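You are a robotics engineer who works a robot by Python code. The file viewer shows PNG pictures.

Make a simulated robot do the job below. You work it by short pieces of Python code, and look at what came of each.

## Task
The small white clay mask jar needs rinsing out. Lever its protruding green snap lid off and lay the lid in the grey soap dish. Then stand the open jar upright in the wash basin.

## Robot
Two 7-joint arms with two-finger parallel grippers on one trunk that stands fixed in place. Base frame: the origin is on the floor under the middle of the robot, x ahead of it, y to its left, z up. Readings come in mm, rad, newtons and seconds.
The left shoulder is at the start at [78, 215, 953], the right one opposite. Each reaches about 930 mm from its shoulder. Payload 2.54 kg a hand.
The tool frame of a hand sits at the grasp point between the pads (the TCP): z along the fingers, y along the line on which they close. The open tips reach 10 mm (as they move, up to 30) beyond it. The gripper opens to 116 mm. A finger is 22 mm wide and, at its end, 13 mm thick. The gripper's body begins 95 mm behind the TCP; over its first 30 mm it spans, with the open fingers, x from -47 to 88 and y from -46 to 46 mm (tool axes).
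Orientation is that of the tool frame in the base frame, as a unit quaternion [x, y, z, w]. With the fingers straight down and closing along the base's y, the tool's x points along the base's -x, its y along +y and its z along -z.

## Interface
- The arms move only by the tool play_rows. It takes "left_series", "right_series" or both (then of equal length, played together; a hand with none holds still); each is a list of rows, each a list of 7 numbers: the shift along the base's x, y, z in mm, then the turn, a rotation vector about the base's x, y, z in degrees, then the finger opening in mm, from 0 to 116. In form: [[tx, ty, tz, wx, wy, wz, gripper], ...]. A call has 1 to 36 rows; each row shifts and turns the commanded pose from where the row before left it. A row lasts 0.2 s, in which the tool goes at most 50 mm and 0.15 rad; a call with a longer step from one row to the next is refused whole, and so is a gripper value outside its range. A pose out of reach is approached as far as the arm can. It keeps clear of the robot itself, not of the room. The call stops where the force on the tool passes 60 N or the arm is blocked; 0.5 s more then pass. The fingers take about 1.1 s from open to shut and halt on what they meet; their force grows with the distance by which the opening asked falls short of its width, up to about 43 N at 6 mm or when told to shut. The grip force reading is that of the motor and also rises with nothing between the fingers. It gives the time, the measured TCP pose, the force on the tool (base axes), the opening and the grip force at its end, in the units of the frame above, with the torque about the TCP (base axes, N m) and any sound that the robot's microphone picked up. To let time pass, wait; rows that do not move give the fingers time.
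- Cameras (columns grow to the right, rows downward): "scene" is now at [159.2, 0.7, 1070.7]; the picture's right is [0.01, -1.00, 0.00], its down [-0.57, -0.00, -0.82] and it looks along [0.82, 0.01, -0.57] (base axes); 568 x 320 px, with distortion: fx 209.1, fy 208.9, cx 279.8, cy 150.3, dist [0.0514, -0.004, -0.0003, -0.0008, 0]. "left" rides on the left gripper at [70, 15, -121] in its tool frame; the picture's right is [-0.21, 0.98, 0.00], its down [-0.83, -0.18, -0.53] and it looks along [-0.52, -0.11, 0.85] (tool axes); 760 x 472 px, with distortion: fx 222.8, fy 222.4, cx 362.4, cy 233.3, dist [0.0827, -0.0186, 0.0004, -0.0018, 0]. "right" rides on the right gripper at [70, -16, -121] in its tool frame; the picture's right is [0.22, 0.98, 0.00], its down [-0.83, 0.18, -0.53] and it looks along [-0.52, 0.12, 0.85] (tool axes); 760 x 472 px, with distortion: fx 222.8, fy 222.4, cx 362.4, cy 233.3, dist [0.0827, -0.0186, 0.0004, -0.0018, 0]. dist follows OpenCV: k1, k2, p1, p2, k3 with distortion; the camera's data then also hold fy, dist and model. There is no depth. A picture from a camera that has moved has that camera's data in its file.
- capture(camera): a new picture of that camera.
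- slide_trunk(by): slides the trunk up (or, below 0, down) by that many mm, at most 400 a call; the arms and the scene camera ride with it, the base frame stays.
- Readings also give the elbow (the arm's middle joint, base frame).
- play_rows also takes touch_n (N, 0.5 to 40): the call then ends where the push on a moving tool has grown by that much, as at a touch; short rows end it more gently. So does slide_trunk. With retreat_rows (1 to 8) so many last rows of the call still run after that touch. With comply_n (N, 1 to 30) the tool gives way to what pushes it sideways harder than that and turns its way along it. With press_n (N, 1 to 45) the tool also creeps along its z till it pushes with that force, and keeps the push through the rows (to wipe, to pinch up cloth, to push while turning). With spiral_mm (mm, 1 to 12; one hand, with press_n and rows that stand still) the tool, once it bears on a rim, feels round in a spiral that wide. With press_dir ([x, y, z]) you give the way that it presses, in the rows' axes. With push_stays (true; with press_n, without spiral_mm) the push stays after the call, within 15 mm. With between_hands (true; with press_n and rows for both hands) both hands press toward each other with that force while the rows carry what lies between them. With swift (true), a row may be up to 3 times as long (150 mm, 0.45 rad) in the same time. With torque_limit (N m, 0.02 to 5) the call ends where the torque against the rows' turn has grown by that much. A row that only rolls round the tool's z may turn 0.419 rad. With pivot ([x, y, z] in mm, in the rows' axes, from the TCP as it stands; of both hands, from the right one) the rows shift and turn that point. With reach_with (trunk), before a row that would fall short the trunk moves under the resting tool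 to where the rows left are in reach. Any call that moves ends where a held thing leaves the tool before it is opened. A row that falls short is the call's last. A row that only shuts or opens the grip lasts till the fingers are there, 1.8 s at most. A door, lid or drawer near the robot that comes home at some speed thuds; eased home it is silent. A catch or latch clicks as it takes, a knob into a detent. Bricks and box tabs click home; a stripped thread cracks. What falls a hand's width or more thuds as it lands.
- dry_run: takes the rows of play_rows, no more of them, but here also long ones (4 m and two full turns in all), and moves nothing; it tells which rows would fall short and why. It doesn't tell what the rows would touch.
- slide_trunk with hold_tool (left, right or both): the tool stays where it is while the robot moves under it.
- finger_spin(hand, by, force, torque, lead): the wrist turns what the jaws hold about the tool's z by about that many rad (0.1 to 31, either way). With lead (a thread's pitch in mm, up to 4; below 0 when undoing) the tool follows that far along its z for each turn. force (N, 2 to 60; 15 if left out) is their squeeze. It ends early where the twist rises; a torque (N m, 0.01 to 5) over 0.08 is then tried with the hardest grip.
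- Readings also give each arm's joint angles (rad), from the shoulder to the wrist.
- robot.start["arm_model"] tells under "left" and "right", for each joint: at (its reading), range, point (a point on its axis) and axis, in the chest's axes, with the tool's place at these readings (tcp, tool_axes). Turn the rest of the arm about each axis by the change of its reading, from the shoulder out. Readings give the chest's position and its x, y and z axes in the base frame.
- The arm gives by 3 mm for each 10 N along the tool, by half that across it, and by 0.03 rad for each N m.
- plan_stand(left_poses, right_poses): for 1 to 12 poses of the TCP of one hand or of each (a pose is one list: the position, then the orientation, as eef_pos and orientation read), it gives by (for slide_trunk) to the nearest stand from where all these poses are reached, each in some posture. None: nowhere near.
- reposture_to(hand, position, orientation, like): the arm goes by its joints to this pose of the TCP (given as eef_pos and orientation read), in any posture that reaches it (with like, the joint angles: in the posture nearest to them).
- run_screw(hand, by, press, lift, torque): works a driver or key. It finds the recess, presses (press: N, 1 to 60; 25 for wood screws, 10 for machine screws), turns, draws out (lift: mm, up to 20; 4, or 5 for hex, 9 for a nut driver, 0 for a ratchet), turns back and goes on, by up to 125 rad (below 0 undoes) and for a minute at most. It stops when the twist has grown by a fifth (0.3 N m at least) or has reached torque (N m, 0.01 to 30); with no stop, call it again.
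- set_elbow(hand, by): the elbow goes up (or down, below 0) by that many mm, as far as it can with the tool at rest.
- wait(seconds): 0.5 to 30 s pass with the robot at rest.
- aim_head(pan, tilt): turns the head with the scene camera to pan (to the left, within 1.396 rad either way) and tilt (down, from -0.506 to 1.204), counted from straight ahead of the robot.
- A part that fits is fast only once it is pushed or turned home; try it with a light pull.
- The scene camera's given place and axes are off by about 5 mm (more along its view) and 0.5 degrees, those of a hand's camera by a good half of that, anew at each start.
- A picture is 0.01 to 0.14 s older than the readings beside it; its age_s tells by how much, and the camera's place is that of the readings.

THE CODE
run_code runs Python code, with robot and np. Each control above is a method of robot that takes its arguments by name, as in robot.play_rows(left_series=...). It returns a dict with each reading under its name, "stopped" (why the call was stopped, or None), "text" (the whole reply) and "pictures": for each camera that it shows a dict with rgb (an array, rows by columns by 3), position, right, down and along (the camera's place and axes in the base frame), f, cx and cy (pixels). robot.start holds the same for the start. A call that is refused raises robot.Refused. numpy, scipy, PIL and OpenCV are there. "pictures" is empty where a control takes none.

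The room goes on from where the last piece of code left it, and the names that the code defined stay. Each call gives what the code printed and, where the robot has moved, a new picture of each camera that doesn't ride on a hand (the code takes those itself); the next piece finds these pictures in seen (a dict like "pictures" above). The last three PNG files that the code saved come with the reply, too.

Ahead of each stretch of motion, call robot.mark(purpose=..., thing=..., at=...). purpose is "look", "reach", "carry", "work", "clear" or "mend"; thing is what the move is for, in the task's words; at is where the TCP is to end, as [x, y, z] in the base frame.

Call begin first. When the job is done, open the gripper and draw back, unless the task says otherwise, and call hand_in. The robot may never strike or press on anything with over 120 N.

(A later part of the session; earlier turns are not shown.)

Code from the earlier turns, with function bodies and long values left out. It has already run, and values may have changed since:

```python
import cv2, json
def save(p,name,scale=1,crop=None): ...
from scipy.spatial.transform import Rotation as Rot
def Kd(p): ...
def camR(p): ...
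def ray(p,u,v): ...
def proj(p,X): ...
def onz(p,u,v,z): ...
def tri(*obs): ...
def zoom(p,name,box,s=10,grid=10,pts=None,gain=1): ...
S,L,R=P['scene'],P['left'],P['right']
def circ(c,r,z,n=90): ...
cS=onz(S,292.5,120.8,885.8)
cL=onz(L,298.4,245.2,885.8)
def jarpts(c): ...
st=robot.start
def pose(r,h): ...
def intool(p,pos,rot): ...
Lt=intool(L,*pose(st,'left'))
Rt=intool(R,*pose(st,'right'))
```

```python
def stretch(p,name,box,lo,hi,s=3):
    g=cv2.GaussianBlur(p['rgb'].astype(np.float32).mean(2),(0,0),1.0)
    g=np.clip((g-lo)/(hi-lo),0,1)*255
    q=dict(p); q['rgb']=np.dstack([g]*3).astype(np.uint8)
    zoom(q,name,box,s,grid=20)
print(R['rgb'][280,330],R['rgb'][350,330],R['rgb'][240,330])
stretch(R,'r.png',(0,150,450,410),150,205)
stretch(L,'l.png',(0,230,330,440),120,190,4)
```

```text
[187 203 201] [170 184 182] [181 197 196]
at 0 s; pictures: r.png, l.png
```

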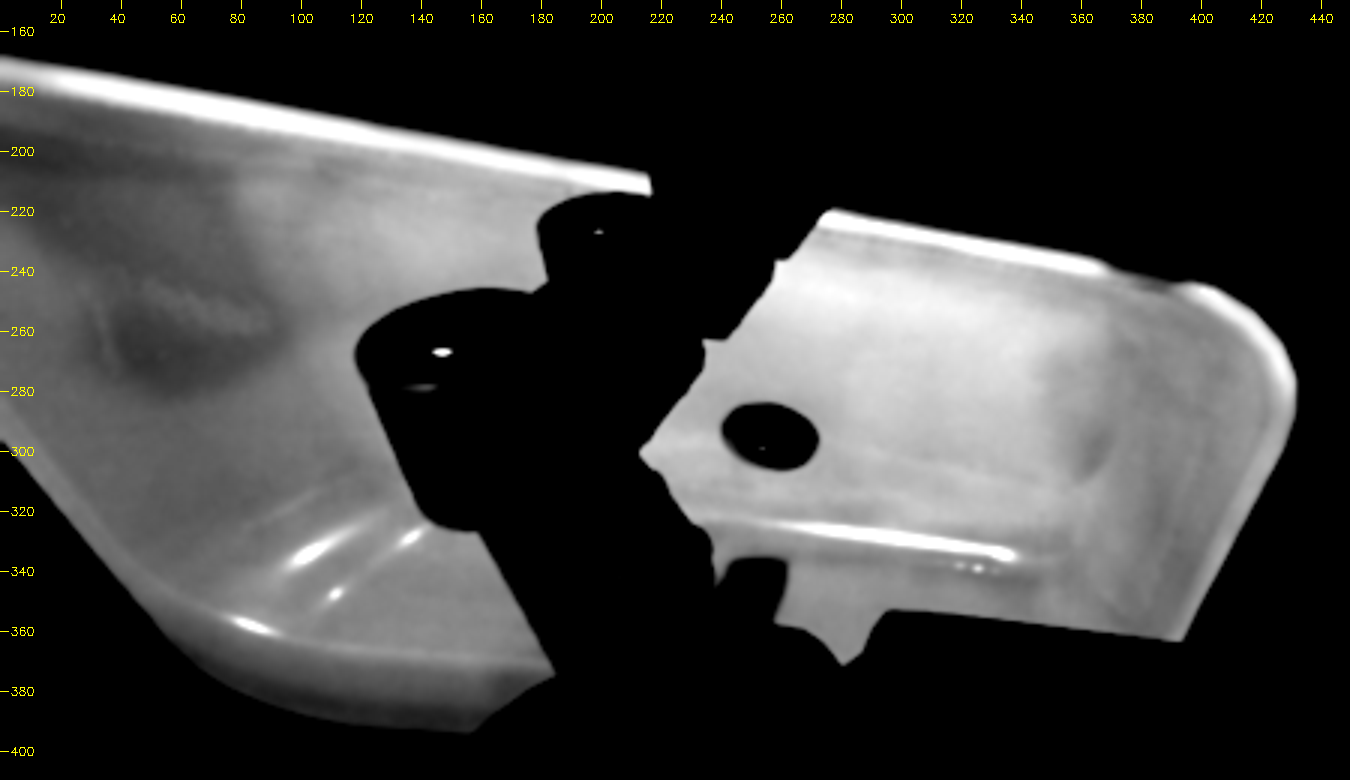

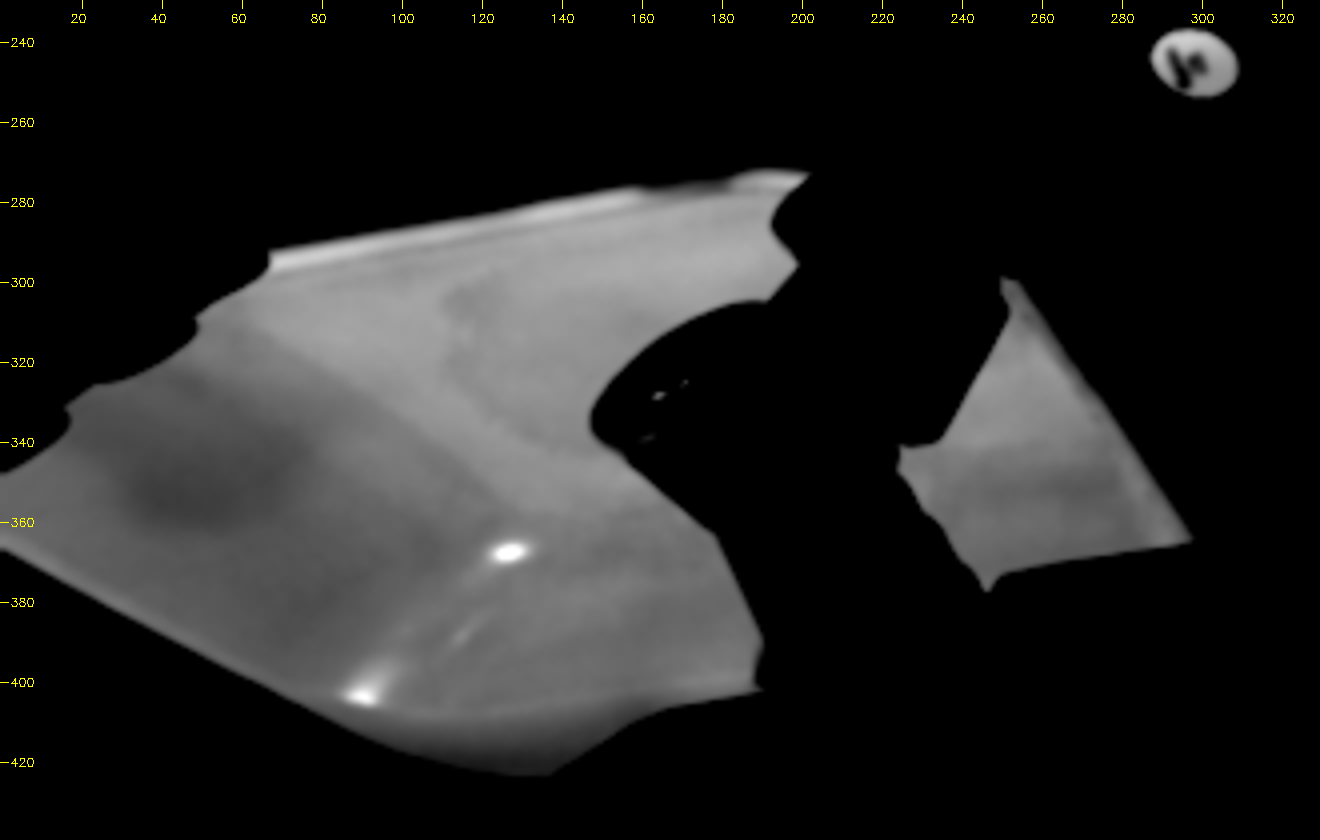

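```python
from scipy.spatial.transform import Slerp
def ori(az,pitch):
    a,t=np.radians(az),np.radians(pitch)
    z=np.array([np.cos(t)*np.cos(a),np.cos(t)*np.sin(a),-np.sin(t)])
    x=np.array([np.sin(t)*np.cos(a),np.sin(t)*np.sin(a),np.cos(t)])
    return Rot.from_matrix(np.c_[x,np.cross(z,x),z])
def ease(n,ramp=0.25):
    t=(np.arange(n)+.5)/n; v=np.minimum(1,np.minimum(t,1-t)/ramp); v=np.sin(v*np.pi/2)
    return np.r_[0,np.cumsum(v)/v.sum()]
def bez(pts,s):
    pts=[np.array(p,float) for p in pts]
    while len(pts)>1: pts=[a*(1-s)+b*s for a,b in zip(pts[:-1],pts[1:])]
    return pts[0]
def path(pts,R0,R1,g0,g1,n,rend=1.0,rstart=0.0,gend=1.0,gstart=0.0):
    ss=ease(n); sl=Slerp([0,1],Rot.concatenate([R0,R1]))
    return [(bez(pts,s),sl(np.clip((s-rstart)/(rend-rstart),0,1)),g0+(g1-g0)*np.clip((s-gstart)/(gend-gstart),0,1)) for s in ss]
def rows(T):
    return [[float(v) for v in (*(b[0]-a[0]),*np.degrees((b[1]*a[1].inv()).as_rotvec()),b[2])] for a,b in zip(T[:-1],T[1:])]
def handpts(p,Rr,g):
    ext=10+20*np.sqrt(max(0,1-(g/116)**2))
    q=[]
    for sy in(-1,1):
        for x in(-13,13):
            for z in np.linspace(ext,ext-80,9):
                for y in (g/2,g/2+(13 if z>ext-15 else 24)): q.append((x,sy*y,z))
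    for x in np.linspace(-47,88,10):
        for y in np.linspace(-46,46,7):
            for z in(-95,-110,-125,-145): q.append((x,y,z))
    for t in np.linspace(0,6.28,12):
        for z in(-170,-200,-235,-280): q.append((50*np.cos(t),50*np.sin(t),z))
    return p+Rr.apply(np.array(q))
print('rim',[onz(R,u,v,957) for u,v in [(370,239),(398,247),(415,256),(426,270),(429,285)]])
def basin_out(X):
    c=np.array([735,-398]);h=np.array([250,302]);r=70
    d=np.abs(X[:,:2]-c)-(h-r); d2=np.linalg.norm(np.maximum(d,0),axis=1)+np.minimum(d.max(1),0)-r
    return np.hypot(np.maximum(d2,0),np.maximum(X[:,2]-960,0)).min()
from scipy.spatial.distance import cdist
J=np.array([526.,-18.]); ZC=834.
AZ,PI=28,25
RR=ori(AZ,PI); RL=ori(AZ,90)
zr=RR.apply([0,0,1])
gR=np.r_[J,ZC+18]-17*zr
preR=gR-62*zr
preL=np.r_[J,960.]
pl,rl=pose(st,'left'); pr,rr=pose(st,'right')
n=26
TL=path([pl,[500,40,1080],preL],rl,RL,116,88,n)
TR=path([pr,[400,-170,1040],preR-70*zr,preR],rr,RR,116,88,n,gend=.6)
for a,b in zip(TL,TR):
    A,B=handpts(*a),handpts(*b)
    print(b[0],round(basin_out(B)),round(basin_out(A)),round(cdist(A,B).min()), b[0]+b[1].apply([0,0,-235]))
print(basin_out(handpts(gR,RR,88)), cdist(handpts(gR,RR,60),handpts(np.r_[J,900],RL,67)).min())
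print(robot.dry_run(left_series=rows(TL),right_series=rows(TR))['text'])
```

```text
rim [array([ 495.7, -214.5,  957. ]), array([ 500.1, -176.4,  957. ]), array([ 509.3, -150.2,  957. ]), array([ 529.2, -127.6,  957. ]), array([ 555. , -113.4,  957. ])]
[ 416.6 -243.2 1069.7] 114 251 215 [ 416.6 -243.2 1304.7]
[ 416.3 -242.  1069.2] 113 249 213 [ 416.8 -243.9 1304.2]
[ 415.5 -238.3 1067.6] 110 245 207 [ 417.2 -245.9 1302.4]
[ 414.3 -232.3 1064.7] 108 240 198 [ 417.5 -249.3 1299. ]
[ 412.9 -224.4 1060.3] 104 233 186 [ 417.2 -253.6 1293.4]
[ 411.5 -215.  1054.4] 98 226 174 [ 415.9 -258.6 1285.2]
[ 410.3 -204.6 1047. ] 92 219 163 [ 413.  -263.8 1274.4]
[ 409.3 -193.8 1038.6] 84 212 155 [ 408.8 -268.6 1261.4]
[ 408.8 -183.1 1029.5] 76 206 149 [ 403.2 -272.5 1246.8]
[ 408.7 -172.4 1019.8] 68 200 145 [ 396.3 -275.5 1230.6]
[ 409.  -161.8 1009.7] 59 195 141 [ 388.4 -277.3 1213.3]
[ 409.7 -151.4  999.1] 50 188 137 [ 379.5 -277.8 1194.9]
[ 410.8 -141.1  988.4] 41 181 131 [ 369.9 -276.8 1175.8]
[ 412.5 -131.1  977.5] 32 166 123 [ 359.7 -274.3 1156.2]
[ 414.6 -121.4  966.6] 26 150 117 [ 349.1 -270.2 1136.3]
[ 417.2 -112.   955.9] 20 133 113 [ 338.3 -264.3 1116.5]
[ 420.3 -103.   945.4] 13 117 111 [ 327.7 -256.8 1097. ]
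[423.9 -94.4 935.2] 12 100 111 [ 317.4 -247.6 1078. ]
[428.1 -86.3 925.5] 11 85 106 [ 307.6 -236.8 1059.9]
[432.9 -78.7 916.4] 11 70 97 [ 298.7 -224.5 1042.8]
[438.2 -71.7 908. ] 11 56 89 [ 290.8 -210.8 1027.1]
[443.9 -65.5 900.7] 11 44 81 [ 284.4 -196.2 1013.3]
[449.7 -60.3 894.8] 11 32 74 [ 279.8 -182.1 1002.2]
[454.9 -56.4 890.4] 11 22 68 [ 277.  -169.6  994.1]
[459.1 -53.7 887.5] 10 16 63 [ 275.5 -159.9  988.7]
[461.8 -52.1 885.9] 9 13 60 [ 274.9 -153.7  985.7]
[462.8 -51.6 885.4] 9 12 59 [ 274.7 -151.6  984.7]
6.292290857651835 3.832720743844056
right hand would fall short: row 19, 20, 21, 22, 23 (row 19: joint 4 at its end (1 is at the shoulder); short by 10.0 mm and 0.105 rad; the last pose is in reach with the trunk moved by -150.0 mm; with reach_with the robot looks for a place from which the rows are in reach)
at 0 s; pictures: scene
```

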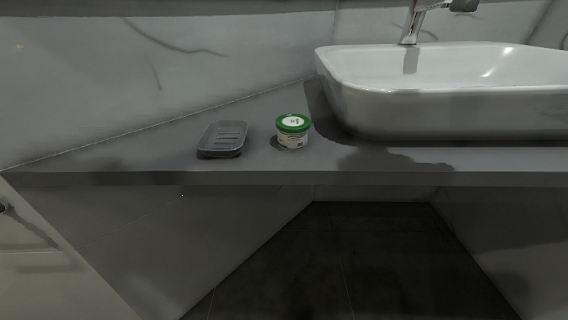

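```python
def basin_out(X):
    c=np.array([735,-398]);h=np.array([249,298]);r=82
    d=np.abs(X[:,:2]-c)-(h-r); d2=np.linalg.norm(np.maximum(d,0),axis=1)+np.minimum(d.max(1),0)-r
    return np.hypot(np.maximum(d2,0),np.maximum(X[:,2]-960,0)).min()
AZ,PI=24,25
RR=ori(AZ,PI); RL=ori(AZ,90)
zr=RR.apply([0,0,1])
gR=np.r_[J,ZC+18]-17*zr
preR=gR-32*zr+[0,0,22]
preL=np.r_[J,955.]
TL=path([pl,[510,20,1090],preL],rl,RL,116,88,n)
TR=path([pr,[425,-150,1060],preR+[-30,-12,70],preR],rr,RR,116,88,n,gend=.6)
sh=np.array([78,-215,953])
for a,b in zip(TL,TR):
    A,B=handpts(*a),handpts(*b); w=b[0]+b[1].apply([0,0,-235])
    print(b[0],round(basin_out(B)),round(basin_out(A)),round(cdist(A,B).min()), w,round(np.linalg.norm(w-sh)))
print(np.abs(np.linalg.norm(np.array(rows(TR))[:,3:6],axis=1)).max(),np.abs(np.linalg.norm(np.array(rows(TL))[:,3:6],axis=1)).max())
print(robot.dry_run(left_series=rows(TL),right_series=rows(TR))['text'])
# whole job, coarse
TRc=TR[::2]+[(gR,RR,60)]*3+[(gR+[0,0,150],RR,60),(np.array([580,-170,1020.]),ori(55,PI),60),(np.array([650,-290,1000.]),ori(88,PI),60),(np.array([650,-290,875.]),ori(88,PI),60)]
TLc=TL[::2]+[(np.r_[J,900],RL,67),(np.r_[J,940],RL,67),(np.array([529,119,865.]),ori(90,90),67)]+[(np.array([500,150,1000.]),ori(90,90),67)]*4
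print(robot.dry_run(left_series=rows(TLc),right_series=rows(TRc))['text'])
```

```text
[ 416.6 -243.2 1069.7] 114 258 215 [ 416.6 -243.2 1304.7] 489
[ 416.7 -241.6 1069.5] 113 256 212 [ 417.2 -243.6 1304.5] 489
[ 417.2 -236.9 1068.9] 111 252 205 [ 418.6 -244.8 1303.8] 490
[ 418.  -229.5 1067.7] 109 246 193 [ 420.6 -246.7 1302. ] 490
[ 419.2 -219.5 1065.5] 106 239 179 [ 422.5 -249.3 1298.6] 489
[ 420.8 -207.8 1062.2] 102 231 164 [ 423.5 -252.3 1292.9] 486
[ 422.7 -195.  1057.7] 99 223 150 [ 423.2 -255.2 1284.9] 481
[ 425.  -182.  1052.3] 94 216 141 [ 421.3 -257.7 1274.7] 472
[ 427.5 -169.  1046. ] 88 209 134 [ 417.9 -259.4 1262.7] 462
[ 430.2 -156.4 1039. ] 82 203 126 [ 413.2 -260.2 1249.1] 449
[ 433.1 -144.  1031.3] 75 196 116 [ 407.1 -259.9 1234. ] 435
[ 436.2 -131.9 1023. ] 68 189 102 [ 399.8 -258.3 1217.7] 419
[ 439.5 -120.3 1014.1] 60 178 89 [ 391.5 -255.4 1200.3] 401
[ 442.9 -109.2 1004.8] 52 162 79 [ 382.4 -251.  1182.1] 383
[446.5 -98.6 995.1] 45 145 73 [ 372.7 -245.1 1163.3] 363
[450.2 -88.6 985.1] 37 128 69 [ 362.6 -237.7 1144.1] 344
[454.  -79.2 974.8] 31 111 68 [ 352.3 -228.8 1124.8] 324
[457.9 -70.6 964.3] 23 95 65 [ 342.  -218.4 1105.5] 305
[461.9 -62.7 953.7] 15 80 56 [ 332.  -206.7 1086.5] 287
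[466.  -55.7 943. ] 12 66 48 [ 322.5 -193.7 1068. ] 271
[470.1 -49.7 932.4] 13 53 43 [ 313.7 -179.6 1050.2] 257
[474.1 -44.7 922.1] 15 42 40 [ 306.1 -165.1 1033.7] 247
[477.9 -40.9 912.8] 16 30 37 [ 300.  -151.4 1019.6] 240
[481.  -38.5 905.2] 17 23 36 [ 295.6 -139.5 1008.4] 237
[483.4 -37.  899.4] 18 20 35 [ 292.8 -130.3 1000.4] 236
[484.9 -36.3 895.9] 17 18 34 [ 291.3 -124.6  995.6] 236
[485.4 -36.1 894.7] 17 18 34 [ 290.9 -122.7  994. ] 236
7.499253172302389 7.330621665348858
right hand would fall short: row 21, 22, 23, 24 (row 21: joint 4 at its end (1 is at the shoulder); short by 5.0 mm and 0.052 rad; the last pose is in reach with the trunk moved by -100.0 mm; with reach_with the robot looks for a place from which the rows are in reach)
right hand would fall short: row 11, 12, 13, 14 (row 11: joint 4 at its end (1 is at the shoulder); short by 16.0 mm and 0.175 rad; another posture of the arm reaches the last pose; with reach_with the robot looks for a place from which the rows are in reach)
at 0 s; pictures: scene
```

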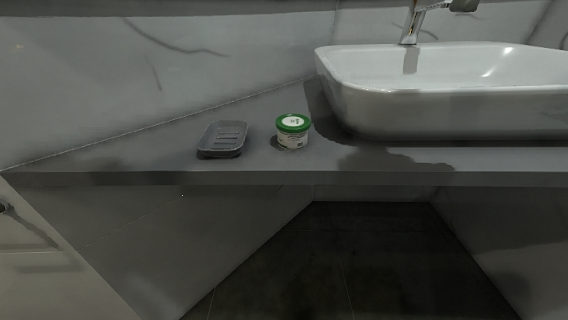

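```python
AM=st['arm_model']
def fk(h,q,chest=np.array([48.,-.3,952.8])):
    m=AM[h]; Rm=np.eye(3); t=np.zeros(3); pts=[];axs=[]
    for i in range(7):
        p=np.array(m['point'][i]);a=np.array(m['axis'][i]);a=a/np.linalg.norm(a)
        pts.append(Rm@p+t+chest);axs.append(Rm@a)
        Ri=Rot.from_rotvec(a*(q[i]-m['at'][i])).as_matrix()
        t=t+Rm@(p-Ri@p); Rm=Rm@Ri
    return Rm@np.array(m['tcp'])+t+chest, Rot.from_matrix(Rm@np.array(m['tool_axes']).T), np.array(pts),np.array(axs)
def ik(h,q,p,Rr,chest=np.array([48.,-.3,952.8]),it=60):
    q=np.array(q,float); rg=np.array(AM[h]['range'])
    for k in range(it):
        x,Rx,pts,axs=fk(h,q,chest)
        e=np.r_[(p-x)/200,(Rr*Rx.inv()).as_rotvec()]
        if np.linalg.norm(e)<1e-4: break
        Jm=np.vstack([np.cross(axs,x-pts).T/200,axs.T])
        dq=Jm.T@np.linalg.solve(Jm@Jm.T+1e-3*np.eye(6),e)
        q=np.clip(q+dq*min(1,.2/np.abs(dq).max()),rg[:,0],rg[:,1])
    return q,np.linalg.norm(e)
q=np.array(st['right_joint angles']); q2=q.copy(); q2[3]=2.513
pts=fk('right',q2)[2]; print('min reach',np.linalg.norm(pts[5]-pts[1]))
np.set_printoptions(precision=2)
T2=path([preR,gR],RR,RR,88,88,4)[1:]+path([gR,gR+[0,0,200],[650,-290,1080],[650,-290,875]],RR,ori(88,PI),60,60,16,rstart=.15,rend=.8)[1:]
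for b in TR+T2:
    q,e=ik('right',q,b[0],b[1]); pts=fk('right',q)[2]
    print(b[0].round(),q,round(e,3),pts[3].round(),pts[5].round())
q=np.array(st['left_joint angles'])
for b in (TL+path([preL,np.r_[J,900]],RL,RL,0,0,3)[1:]+path([np.r_[J,940],[529,119,865.]],RL,ori(90,90),0,0,7)[1:])[::2]:
    q,e=ik('left',q,b[0],b[1]); pts=fk('left',q)[2]
    print(b[0].round(),q,round(e,3),pts[3].round(),pts[5].round())
```

```text
min reach 251.59728993714515
[ 417. -243. 1070.] [-0.23  2.41  0.81  1.69 -0.68  1.8  -2.46] 0.0 [ 153. -438. 1213.] [ 417. -243. 1305.]
[ 417. -242. 1070.] [-0.23  2.41  0.8   1.68 -0.68  1.79 -2.45] 0.0 [ 153. -438. 1213.] [ 417. -244. 1305.]
[ 417. -237. 1069.] [-0.23  2.41  0.8   1.68 -0.66  1.78 -2.41] 0.0 [ 154. -438. 1213.] [ 419. -245. 1304.]
[ 418. -229. 1068.] [-0.23  2.41  0.79  1.68 -0.62  1.75 -2.35] 0.0 [ 154. -438. 1212.] [ 421. -247. 1302.]
[ 419. -220. 1066.] [-0.23  2.41  0.78  1.68 -0.58  1.72 -2.27] 0.0 [ 153. -439. 1212.] [ 423. -249. 1299.]
[ 421. -208. 1062.] [-0.23  2.4   0.76  1.7  -0.54  1.66 -2.17] 0.0 [ 153. -441. 1210.] [ 424. -252. 1293.]
[ 423. -195. 1058.] [-0.22  2.39  0.75  1.72 -0.5   1.6  -2.07] 0.0 [ 151. -444. 1208.] [ 423. -255. 1285.]
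[ 425. -182. 1052.] [-0.21  2.38  0.73  1.75 -0.46  1.52 -1.96] 0.0 [ 148. -448. 1205.] [ 421. -258. 1275.]
[ 428. -169. 1046.] [-0.2   2.36  0.7   1.79 -0.44  1.43 -1.86] 0.0 [ 144. -453. 1202.] [ 418. -259. 1263.]
[ 430. -156. 1039.] [-0.19  2.34  0.68  1.84 -0.41  1.33 -1.75] 0.0 [ 140. -457. 1199.] [ 413. -260. 1249.]
[ 433. -144. 1031.] [-0.17  2.33  0.65  1.9  -0.4   1.23 -1.65] 0.0 [ 135. -462. 1195.] [ 407. -260. 1234.]
[ 436. -132. 1023.] [-0.15  2.31  0.62  1.96 -0.39  1.12 -1.54] 0.0 [ 130. -465. 1193.] [ 400. -258. 1218.]
[ 439. -120. 1014.] [-0.13  2.3   0.58  2.02 -0.39  1.   -1.44] 0.0 [ 125. -468. 1191.] [ 392. -255. 1200.]
[ 443. -109. 1005.] [-0.1   2.3   0.55  2.08 -0.39  0.87 -1.33] 0.0 [ 120. -468. 1192.] [ 382. -251. 1182.]
[446. -99. 995.] [-0.08  2.32  0.5   2.15 -0.39  0.73 -1.23] 0.0 [ 115. -466. 1195.] [ 373. -245. 1163.]
[450. -89. 985.] [-0.06  2.34  0.46  2.22 -0.38  0.58 -1.12] 0.0 [ 111. -460. 1201.] [ 363. -238. 1144.]
[454. -79. 975.] [-0.05  2.38  0.41  2.28 -0.37  0.43 -1.02] 0.0 [ 108. -450. 1212.] [ 352. -229. 1125.]
[458. -71. 964.] [-0.04  2.44  0.38  2.34 -0.35  0.26 -0.93] 0.0 [ 107. -434. 1225.] [ 342. -218. 1106.]
[462. -63. 954.] [-0.04  2.52  0.35  2.4  -0.3   0.1  -0.84] 0.0 [ 109. -414. 1240.] [ 332. -207. 1086.]
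[466. -56. 943.] [-0.06  2.57  0.35  2.45 -0.17 -0.07 -0.83] 0.039 [ 116. -400. 1248.] [ 323. -198. 1069.]
[470. -50. 932.] [-0.14  2.57  0.42  2.49  0.24 -0.24 -1.13] 0.035 [ 136. -399. 1246.] [ 314. -183. 1051.]
[474. -45. 922.] [-0.24  2.57  0.51  2.51  0.4  -0.42 -1.18] 0.041 [ 165. -398. 1239.] [ 310. -165. 1036.]
[478. -41. 913.] [-0.33  2.57  0.6   2.51  0.45 -0.59 -1.13] 0.102 [ 192. -396. 1231.] [ 310. -151. 1026.]
[481. -38. 905.] [-0.43  2.57  0.68  2.51  0.49 -0.73 -1.09] 0.131 [ 216. -395. 1220.] [ 309. -139. 1016.]
[483. -37. 899.] [-0.51  2.57  0.74  2.51  0.51 -0.84 -1.06] 0.139 [ 236. -395. 1209.] [ 308. -129. 1008.]
[485. -36. 896.] [-0.56  2.57  0.78  2.51  0.53 -0.91 -1.05] 0.138 [ 249. -394. 1201.] [ 307. -123. 1003.]
[485. -36. 895.] [-0.58  2.57  0.8   2.51  0.53 -0.93 -1.04] 0.137 [ 254. -394. 1198.] [ 306. -121. 1001.]
[491. -34. 887.] [-0.63  2.57  0.81  2.51  0.51 -0.96 -1.05] 0.095 [ 267. -394. 1188.] [ 307. -119.  991.]
[499. -30. 877.] [-0.7   2.57  0.83  2.51  0.47 -0.99 -1.07] 0.032 [ 283. -394. 1174.] [ 308. -116.  977.]
[506. -27. 867.] [-0.77  2.57  0.85  2.5   0.44 -1.01 -1.09] 0.0 [ 298. -393. 1160.] [ 312. -113.  966.]
[512. -24. 859.] [-0.82  2.57  0.86  2.48  0.42 -1.02 -1.1 ] 0.0 [ 308. -393. 1149.] [ 317. -111.  958.]
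[512. -24. 868.] [-0.79  2.56  0.87  2.48  0.45 -1.   -1.11] 0.0 [ 301. -395. 1155.] [ 317. -111.  967.]
[513. -27. 892.] [-0.71  2.54  0.88  2.47  0.55 -0.95 -1.16] 0.0 [ 281. -402. 1169.] [ 319. -113.  991.]
[517. -35. 924.] [-0.6   2.5   0.87  2.45  0.67 -0.86 -1.24] 0.0 [ 252. -414. 1184.] [ 323. -122. 1023.]
[526. -51. 955.] [-0.48  2.4   0.8   2.4   0.78 -0.65 -1.44] 0.0 [ 213. -442. 1183.] [ 338. -152. 1055.]
[537. -72. 982.] [-0.32  2.34  0.61  2.31  0.98 -0.34 -1.74] 0.0 [ 172. -458. 1188.] [ 365. -198. 1081.]
[ 550.  -98. 1001.] [-0.11  2.57  0.24  2.19  1.14  0.17 -1.9 ] 0.001 [ 130. -402. 1245.] [ 396. -245. 1100.]
[ 565. -127. 1013.] [-0.13  2.57  0.14  2.04  0.81  0.44 -1.68] 0.0 [ 137. -404. 1243.] [ 431. -292. 1113.]
[ 581. -157. 1019.] [-0.2   2.56  0.09  1.87  0.71  0.7  -1.68] 0.0 [ 157. -407. 1235.] [ 470. -339. 1118.]
[ 597. -187. 1018.] [-0.32  2.53  0.09  1.68  0.63  0.93 -1.7 ] 0.0 [ 187. -415. 1220.] [ 510. -382. 1117.]
[ 612. -216. 1009.] [-0.46  2.51  0.12  1.47  0.57  1.15 -1.73] 0.0 [ 222. -421. 1197.] [ 551. -420. 1108.]
[ 625. -242.  993.] [-0.63  2.5   0.18  1.25  0.53  1.37 -1.78] 0.0 [ 261. -422. 1169.] [ 592. -452. 1092.]
[ 636. -264.  970.] [-0.82  2.52  0.24  1.03  0.51  1.57 -1.84] 0.0 [ 300. -417. 1135.] [ 629. -476. 1069.]
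[ 644. -279.  939.] [-0.9   2.51  0.24  0.97  0.51  1.59 -1.88] 0.0 [ 313. -419. 1114.] [ 637. -492. 1039.]
[ 649. -287.  908.] [-0.97  2.5   0.25  0.94  0.51  1.59 -1.93] 0.0 [ 322. -422. 1097.] [ 641. -500. 1007.]
[ 650. -290.  884.] [-1.01  2.49  0.26  0.93  0.51  1.58 -1.96] 0.0 [ 327. -423. 1085.] [ 643. -503.  983.]
[ 650. -290.  875.] [-1.03  2.49  0.26  0.94  0.51  1.57 -1.98] 0.0 [ 329. -424. 1081.] [ 643. -503.  974.]
[ 384.  136. 1107.] [ 2.49  0.65 -1.59  1.64  2.39 -2.01  1.18] 0.0 [ 255.  409. 1184.] [ 384.  136. 1342.]
[ 389.  131. 1106.] [ 2.47  0.63 -1.58  1.62  2.38 -2.01  1.12] 0.0 [ 261.  404. 1184.] [ 389.  131. 1341.]
[ 404.  117. 1103.] [ 2.43  0.58 -1.55  1.58  2.34 -2.01  0.96] 0.0 [ 277.  391. 1181.] [ 404.  117. 1338.]
[ 424.   98. 1098.] [ 2.37  0.53 -1.52  1.52  2.29 -2.01  0.72] 0.0 [ 296.  373. 1177.] [ 424.   99. 1333.]
[ 443.   80. 1090.] [ 2.31  0.47 -1.48  1.47  2.24 -2.01  0.47] 0.0 [ 315.  355. 1169.] [ 443.   80. 1325.]
[ 460.   63. 1080.] [ 2.25  0.42 -1.45  1.43  2.18 -2.01  0.21] 0.0 [ 332.  338. 1160.] [ 460.   63. 1315.]
[ 476.   47. 1067.] [ 2.19  0.37 -1.42  1.39  2.12 -2.01 -0.04] 0.0 [ 347.  323. 1149.] [ 476.   47. 1302.]
[ 489.   32. 1053.] [ 2.14  0.33 -1.4   1.36  2.07 -2.   -0.29] 0.0 [ 360.  310. 1138.] [ 489.   33. 1288.]
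[ 500.   19. 1037.] [ 2.09  0.3  -1.38  1.35  2.02 -1.99 -0.55] 0.0 [ 372.  299. 1125.] [ 500.   19. 1272.]
[ 510.    8. 1018.] [ 2.04  0.27 -1.36  1.34  1.97 -1.98 -0.8 ] 0.0 [ 381.  290. 1112.] [ 510.    8. 1253.]
[517.  -3. 998.] [ 1.99  0.25 -1.35  1.35  1.92 -1.96 -1.04] 0.0 [ 390.  283. 1097.] [ 517.   -3. 1233.]
[523. -11. 977.] [ 1.95  0.24 -1.34  1.36  1.88 -1.94 -1.27] 0.0 [ 397.  278. 1083.] [ 523.  -11. 1212.]
[525. -16. 961.] [ 1.91  0.23 -1.34  1.37  1.85 -1.93 -1.43] 0.0 [ 402.  276. 1073.] [ 525.  -16. 1196.]
[526. -18. 955.] [ 1.9   0.23 -1.34  1.38  1.85 -1.92 -1.49] 0.0 [ 403.  276. 1069.] [ 526.  -18. 1190.]
[526. -18. 917.] [ 1.84  0.26 -1.37  1.45  1.81 -1.86 -1.46] 0.0 [ 408.  284. 1049.] [ 526.  -18. 1152.]
[526.  -8. 934.] [ 1.87  0.27 -1.36  1.44  1.83 -1.89 -1.4 ] 0.0 [ 404.  290. 1058.] [ 526.   -8. 1169.]
[527.  39. 909.] [ 1.85  0.41 -1.4   1.56  1.83 -1.85 -1.04] 0.0 [ 393.  336. 1046.] [ 527.   39. 1144.]
[528.  86. 883.] [ 1.83  0.54 -1.44  1.65  1.82 -1.81 -0.7 ] 0.0 [ 377.  379. 1034.] [ 528.   86. 1118.]
[529. 119. 865.] [ 1.81  0.64 -1.48  1.71  1.8  -1.78 -0.47] 0.0 [ 362.  406. 1025.] [ 529.  119. 1100.]
at 0 s; pictures: none, as the robot has not moved
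```

```python
np.set_printoptions(precision=1)
def onwall(p,u,v,c=914):
    o,r=ray(p,u,v); return o+r*(c-o[0]-o[1])/(r[0]+r[1])
bk=[onwall(L,*uv) for uv in [(585,418),(680,385),(755,352)]]; print(bk)
z=np.mean([b[2] for b in bk])
for uv in [(542,373),(650,315),(745,263)]:
    X=onz(L,*uv,z); print(X,(914-X[0]-X[1])/1.414)
print([onz(L,*uv,0) for uv in [(440,100),(560,68)]])
print('shadow',onwall(S,100,16),onwall(L,715,235))
preR=gR+[0,0,48]; RRp=ori(AZ,28)
preL=np.r_[J,985.]
TL=path([pl,[510,20,1090],preL],rl,RL,116,88,n)
TR=path([pr,[440,-150,1065],preR+[-12,-5,85],preR],rr,RRp,116,88,n,gend=.6)
for a,b in zip(TL,TR):
    A,B=handpts(*a),handpts(*b); w=b[0]+b[1].apply([0,0,-235])
    print(b[0],round(basin_out(B)),round(basin_out(A)),round(cdist(A,B).min()), w,round(np.linalg.norm(w-sh)))
print(robot.dry_run(left_series=rows(TL+[TL[-1]]*4),right_series=rows(TR+path([preR,gR],RRp,RR,88,88,4)[1:]))['text'])
```

```text
[array([ 615.9,  298.1, 1131. ]), array([ 562.5,  351.5, 1131.4]), array([ 527.8,  386.2, 1130.6])]
[ 528.7  248.2 1131. ] 97.01306734552507
[ 467.9  297.3 1131. ] 105.27907910175877
[ 432.9  327.7 1131. ] 108.49682421606329
[array([435.1, 493.2,   0. ]), array([439.3, 983.6,   0. ])]
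shadow [ 600.   314.  1046.6] [ 488.5  425.5 1052.2]
[ 416.6 -243.2 1069.7] 114 258 215 [ 416.6 -243.2 1304.7] 489
[ 417.  -241.6 1069.6] 113 256 212 [ 417.4 -243.5 1304.6] 490
[ 418.2 -236.9 1069.3] 111 252 205 [ 419.6 -244.4 1304.2] 491
[ 420.3 -229.3 1068.5] 108 246 193 [ 422.8 -245.9 1302.9] 492
[ 423.2 -219.2 1067.1] 105 239 179 [ 426.3 -247.7 1300.3] 493
[ 427.  -207.  1064.8] 101 231 164 [ 429.5 -249.6 1295.9] 492
[ 431.4 -193.6 1061.6] 96 223 151 [ 431.7 -251.2 1289.4] 489
[ 436.3 -179.7 1057.5] 91 216 143 [ 432.5 -252.3 1281. ] 484
[ 441.4 -165.9 1052.6] 85 210 131 [ 431.8 -252.5 1270.9] 477
[ 446.6 -152.2 1047.1] 79 204 119 [ 429.8 -251.8 1259.3] 468
[ 452.  -138.8 1040.9] 73 198 101 [ 426.4 -249.9 1246.3] 457
[ 457.5 -125.6 1034. ] 69 192 84 [ 421.8 -246.9 1232.1] 444
[ 463.  -112.9 1026.6] 67 181 71 [ 416.1 -242.6 1216.9] 430
[ 468.5 -100.7 1018.6] 59 165 62 [ 409.4 -236.9 1200.7] 414
[ 474.  -89. 1010.] 52 150 57 [ 401.9 -229.8 1183.8] 398
[ 479.3  -78.  1001. ] 46 133 52 [ 393.8 -221.4 1166.3] 381
[484.4 -67.8 991.5] 40 118 46 [ 385.1 -211.7 1148.5] 364
[489.2 -58.4 981.5] 34 103 41 [ 376.2 -200.8 1130.5] 347
[493.8 -50.  971.2] 26 88 37 [ 367.2 -188.7 1112.5] 331
[498.1 -42.6 960.5] 17 75 32 [ 358.3 -175.7 1094.6] 316
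[502.  -36.3 949.5] 9 62 31 [ 349.6 -161.9 1077. ] 303
[505.3 -31.4 938.6] 8 51 31 [ 341.5 -147.9 1060.3] 292
[507.9 -27.9 928.3] 12 41 32 [ 334.6 -134.9 1045.6] 284
[509.8 -25.8 919.6] 14 35 33 [ 329.2 -123.9 1033.5] 279
[511.1 -24.8 912.9] 16 31 35 [ 325.4 -115.6 1024.7] 276
[511.7 -24.4 908.6] 17 29 36 [ 323.1 -110.4 1019.3] 275
[511.9 -24.3 907.2] 17 28 37 [ 322.4 -108.7 1017.5] 274
every row is in reach
at 0 s; pictures: scene
```

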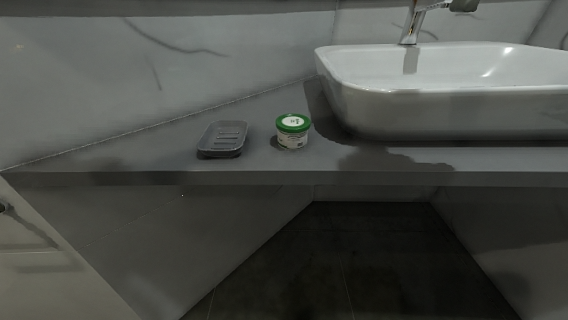

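```python
robot.mark(purpose='look',thing='shelf above the grey soap dish and tap of the wash basin',at=[float(v) for v in pl])
r=robot.aim_head(pan=0.15,tilt=0.2)
print(r['text'])
S2=robot.capture(camera='scene')['pictures']['scene']
zoom(S2,'s.png',(0,0,568,320),3,grid=20,gain=1.3)
```

```text
time: 1.3
left_eef_pos: [383.7, 135.8, 1107.0]
left_orientation: [-0.001, 1.0, -0.001, 0.0]
left_force: [0.8, -0.5, -0.6]
left_ft_torque: [-0.01, 0.01, 0.0]
left_opening: 115.8
left_gripper_force: 0.0
left_joint angles: [2.484, 0.646, -1.583, 1.635, 2.391, -2.011, 1.18]
left_elbow: [255.5, 408.6, 1185.6]
right_eef_pos: [416.7, -243.1, 1069.7]
right_orientation: [0.0, 1.0, 0.0, 0.0]
right_force: [0.5, 0.1, -0.3]
right_ft_torque: [0.03, -0.02, 0.0]
right_opening: 116.3
right_gripper_force: 0.0
right_joint angles: [-0.229, 2.409, 0.806, 1.688, -0.684, 1.799, -2.463]
right_elbow: [152.4, -438.5, 1213.2]
trunk travel left (down, up): [-190.0, 99.0]
chest position: [48.0, -0.3, 952.7]
chest axes: [[1.0, 0.0, 0.0], [0.0, 1.0, 0.0], [0.0, 0.0, 1.0]]
head pan, tilt: [0.15, 0.201]
at 1 s; pictures: scene, s.png
```

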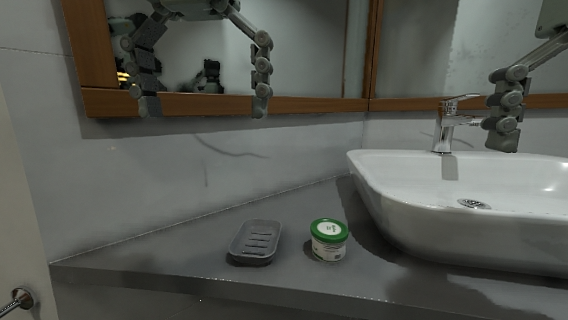

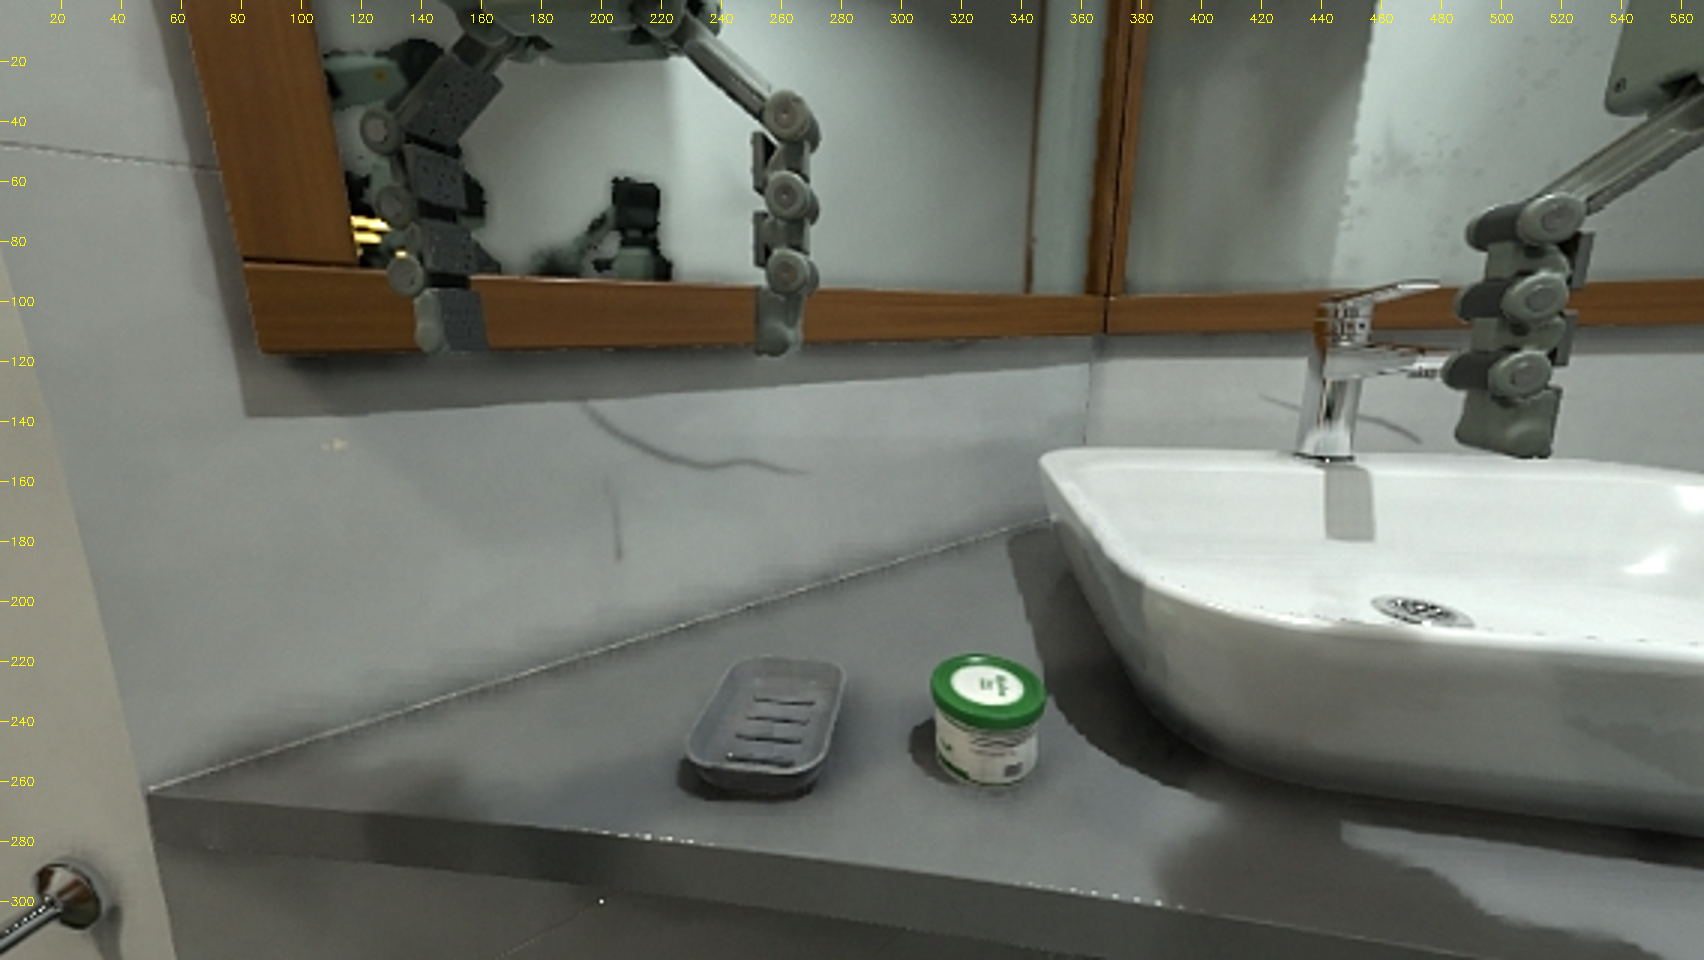

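```python
print(S2['position'])
print('frame corner',tri((S2,86,117),(L,745,263)))
print('drain',tri((S2,473,203.5),(R,256.5,295.5)))
print('lid',tri((S2,328.5,227.7),(L,298.4,245.2)))
o,rr_=ray(S2,482,124); print('spout',o+rr_*(-398-o[1])/rr_[1])
o,rr_=ray(S2,479,95); print('lever',o+rr_*(-398-o[1])/rr_[1])
pl,rl=pose(r,'left'); pr,rr=pose(r,'right')
S2t=intool(S2,pl,rl)
for n_,a,b in [('-y j3',(234,247.5),(262,90)),('-y j2',(209,277.5),(262,64)),('-y j1',(170,321),(262,37)),('+y j3',(490.5,198),(134,91)),('+y j1',(570.5,258.5),(125.5,43)),('-y tip near',(273,222),(251.3,117.5)),('+y tip near',(448.7,186),(147.5,116.5)),('+y tip far',(448.7,216.5),(162,116))]:
    print(n_,tri((Lt,*a),(S2t,*b)))
```

```text
[ 163.6   14.5 1109. ]
frame corner (array([ 483.3,  398.6, 1090.8]), [1.9, 1.9])
drain (array([ 737. , -389.9,  867.9]), [1.8, 1.8])
lid (array([525.2, -18.5, 888.9]), [3.6, 3.6])
spout [ 771.5 -398.  1065.1]
lever [ 799.8 -398.  1135.8]
-y j3 (array([ 12. , -70.9, -17.6]), [1.5, 1.5])
-y j2 (array([ 11.7, -71.4, -41. ]), [1.7, 1.7])
-y j1 (array([ 11.8, -72.2, -64. ]), [1.6, 1.6])
+y j3 (array([ 12.2,  66.8, -18.1]), [1.4, 1.4])
+y j1 (array([ 11.5,  68.3, -64.2]), [1.4, 1.4])
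-y tip near (array([ 10.5, -58.5,   9.1]), [1.7, 1.7])
+y tip near (array([11.3, 55.9,  8.3]), [1.0, 1.0])
+y tip far (array([-10.1,  55.6,   8.6]), [1.3, 1.3])
at 1 s; pictures: none, as the robot has not moved
```

```python
TL=path([pl,[515,30,1100],preL],rl,RL,116,84,n)
TR=path([pr,[435,-135,1062],preR+[-25,6,85],preR],rr,RRp,116,84,n,gend=.6)
out=[]
for a,b in zip(TL,TR):
    A,B=handpts(*a),handpts(*b); w=b[0]+b[1].apply([0,0,-235])
    out.append((round(basin_out(B)),round(basin_out(A)),round(cdist(A,B).min()),round(np.linalg.norm(w-sh))))
mins=np.min(out,0); print(mins)
t=robot.dry_run(left_series=rows(TL),right_series=rows(TR))['text']; print(t)
def cap():
    return [robot.capture(camera=c)['pictures'][c] for c in ('scene','left','right')]
def fl(v): return [float(x) for x in v]
if 'every row' in t and mins[0]>=14 and mins[2]>=28:
    robot.mark(purpose='reach',thing='small white clay mask jar and its green snap lid',at=fl(preR))
    r=robot.play_rows(left_series=rows(TL),right_series=rows(TR))
    print(r['text'])
    cmd={'left':TL[-1],'right':TR[-1]}
    S3,L3,R3=cap(); r3=r
    zoom(L3,'l.png',(0,0,760,472),2,grid=40,gain=1.3); zoom(R3,'r.png',(0,0,760,472),2,grid=40,gain=1.3); zoom(S3,'s.png',(0,0,568,320),3,grid=20,gain=1.3)
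```

```text
[ 15  29  32 274]
every row is in reach
time: 7.3
left_eef_pos: [525.7, -17.7, 985.1]
left_orientation: [0.978, 0.206, -0.003, 0.0]
left_force: [0.5, -0.5, -0.7]
left_ft_torque: [0.03, 0.01, -0.01]
left_opening: 83.5
left_gripper_force: 0.1
left_joint angles: [2.107, 0.225, -1.569, 1.309, 2.056, -1.815, -1.583]
left_elbow: [373.2, 276.0, 1128.7]
right_eef_pos: [510.2, -25.0, 908.2]
right_orientation: [0.84, 0.176, 0.503, -0.105]
right_force: [-0.2, 0.4, -0.2]
right_ft_torque: [-0.02, -0.02, -0.01]
right_opening: 83.3
right_gripper_force: 0.0
right_joint angles: [-0.794, 2.456, 1.066, 2.445, -2.372, 0.99, 1.747]
right_elbow: [287.1, -424.0, 1144.0]
left joints allow a turn about the tool's z of: [1.396, -5.061]
right joints allow a turn about the tool's z of: [1.396, -4.887]
trunk travel left (down, up): [-190.0, 99.0]
chest position: [48.3, 1.0, 951.9]
chest axes: [[1.0, 0.0, 0.0], [0.0, 1.0, 0.0001], [0.0, -0.0001, 1.0]]
head pan, tilt: [0.15, 0.201]
at 7 s; pictures: scene, l.png, r.png, s.png
```

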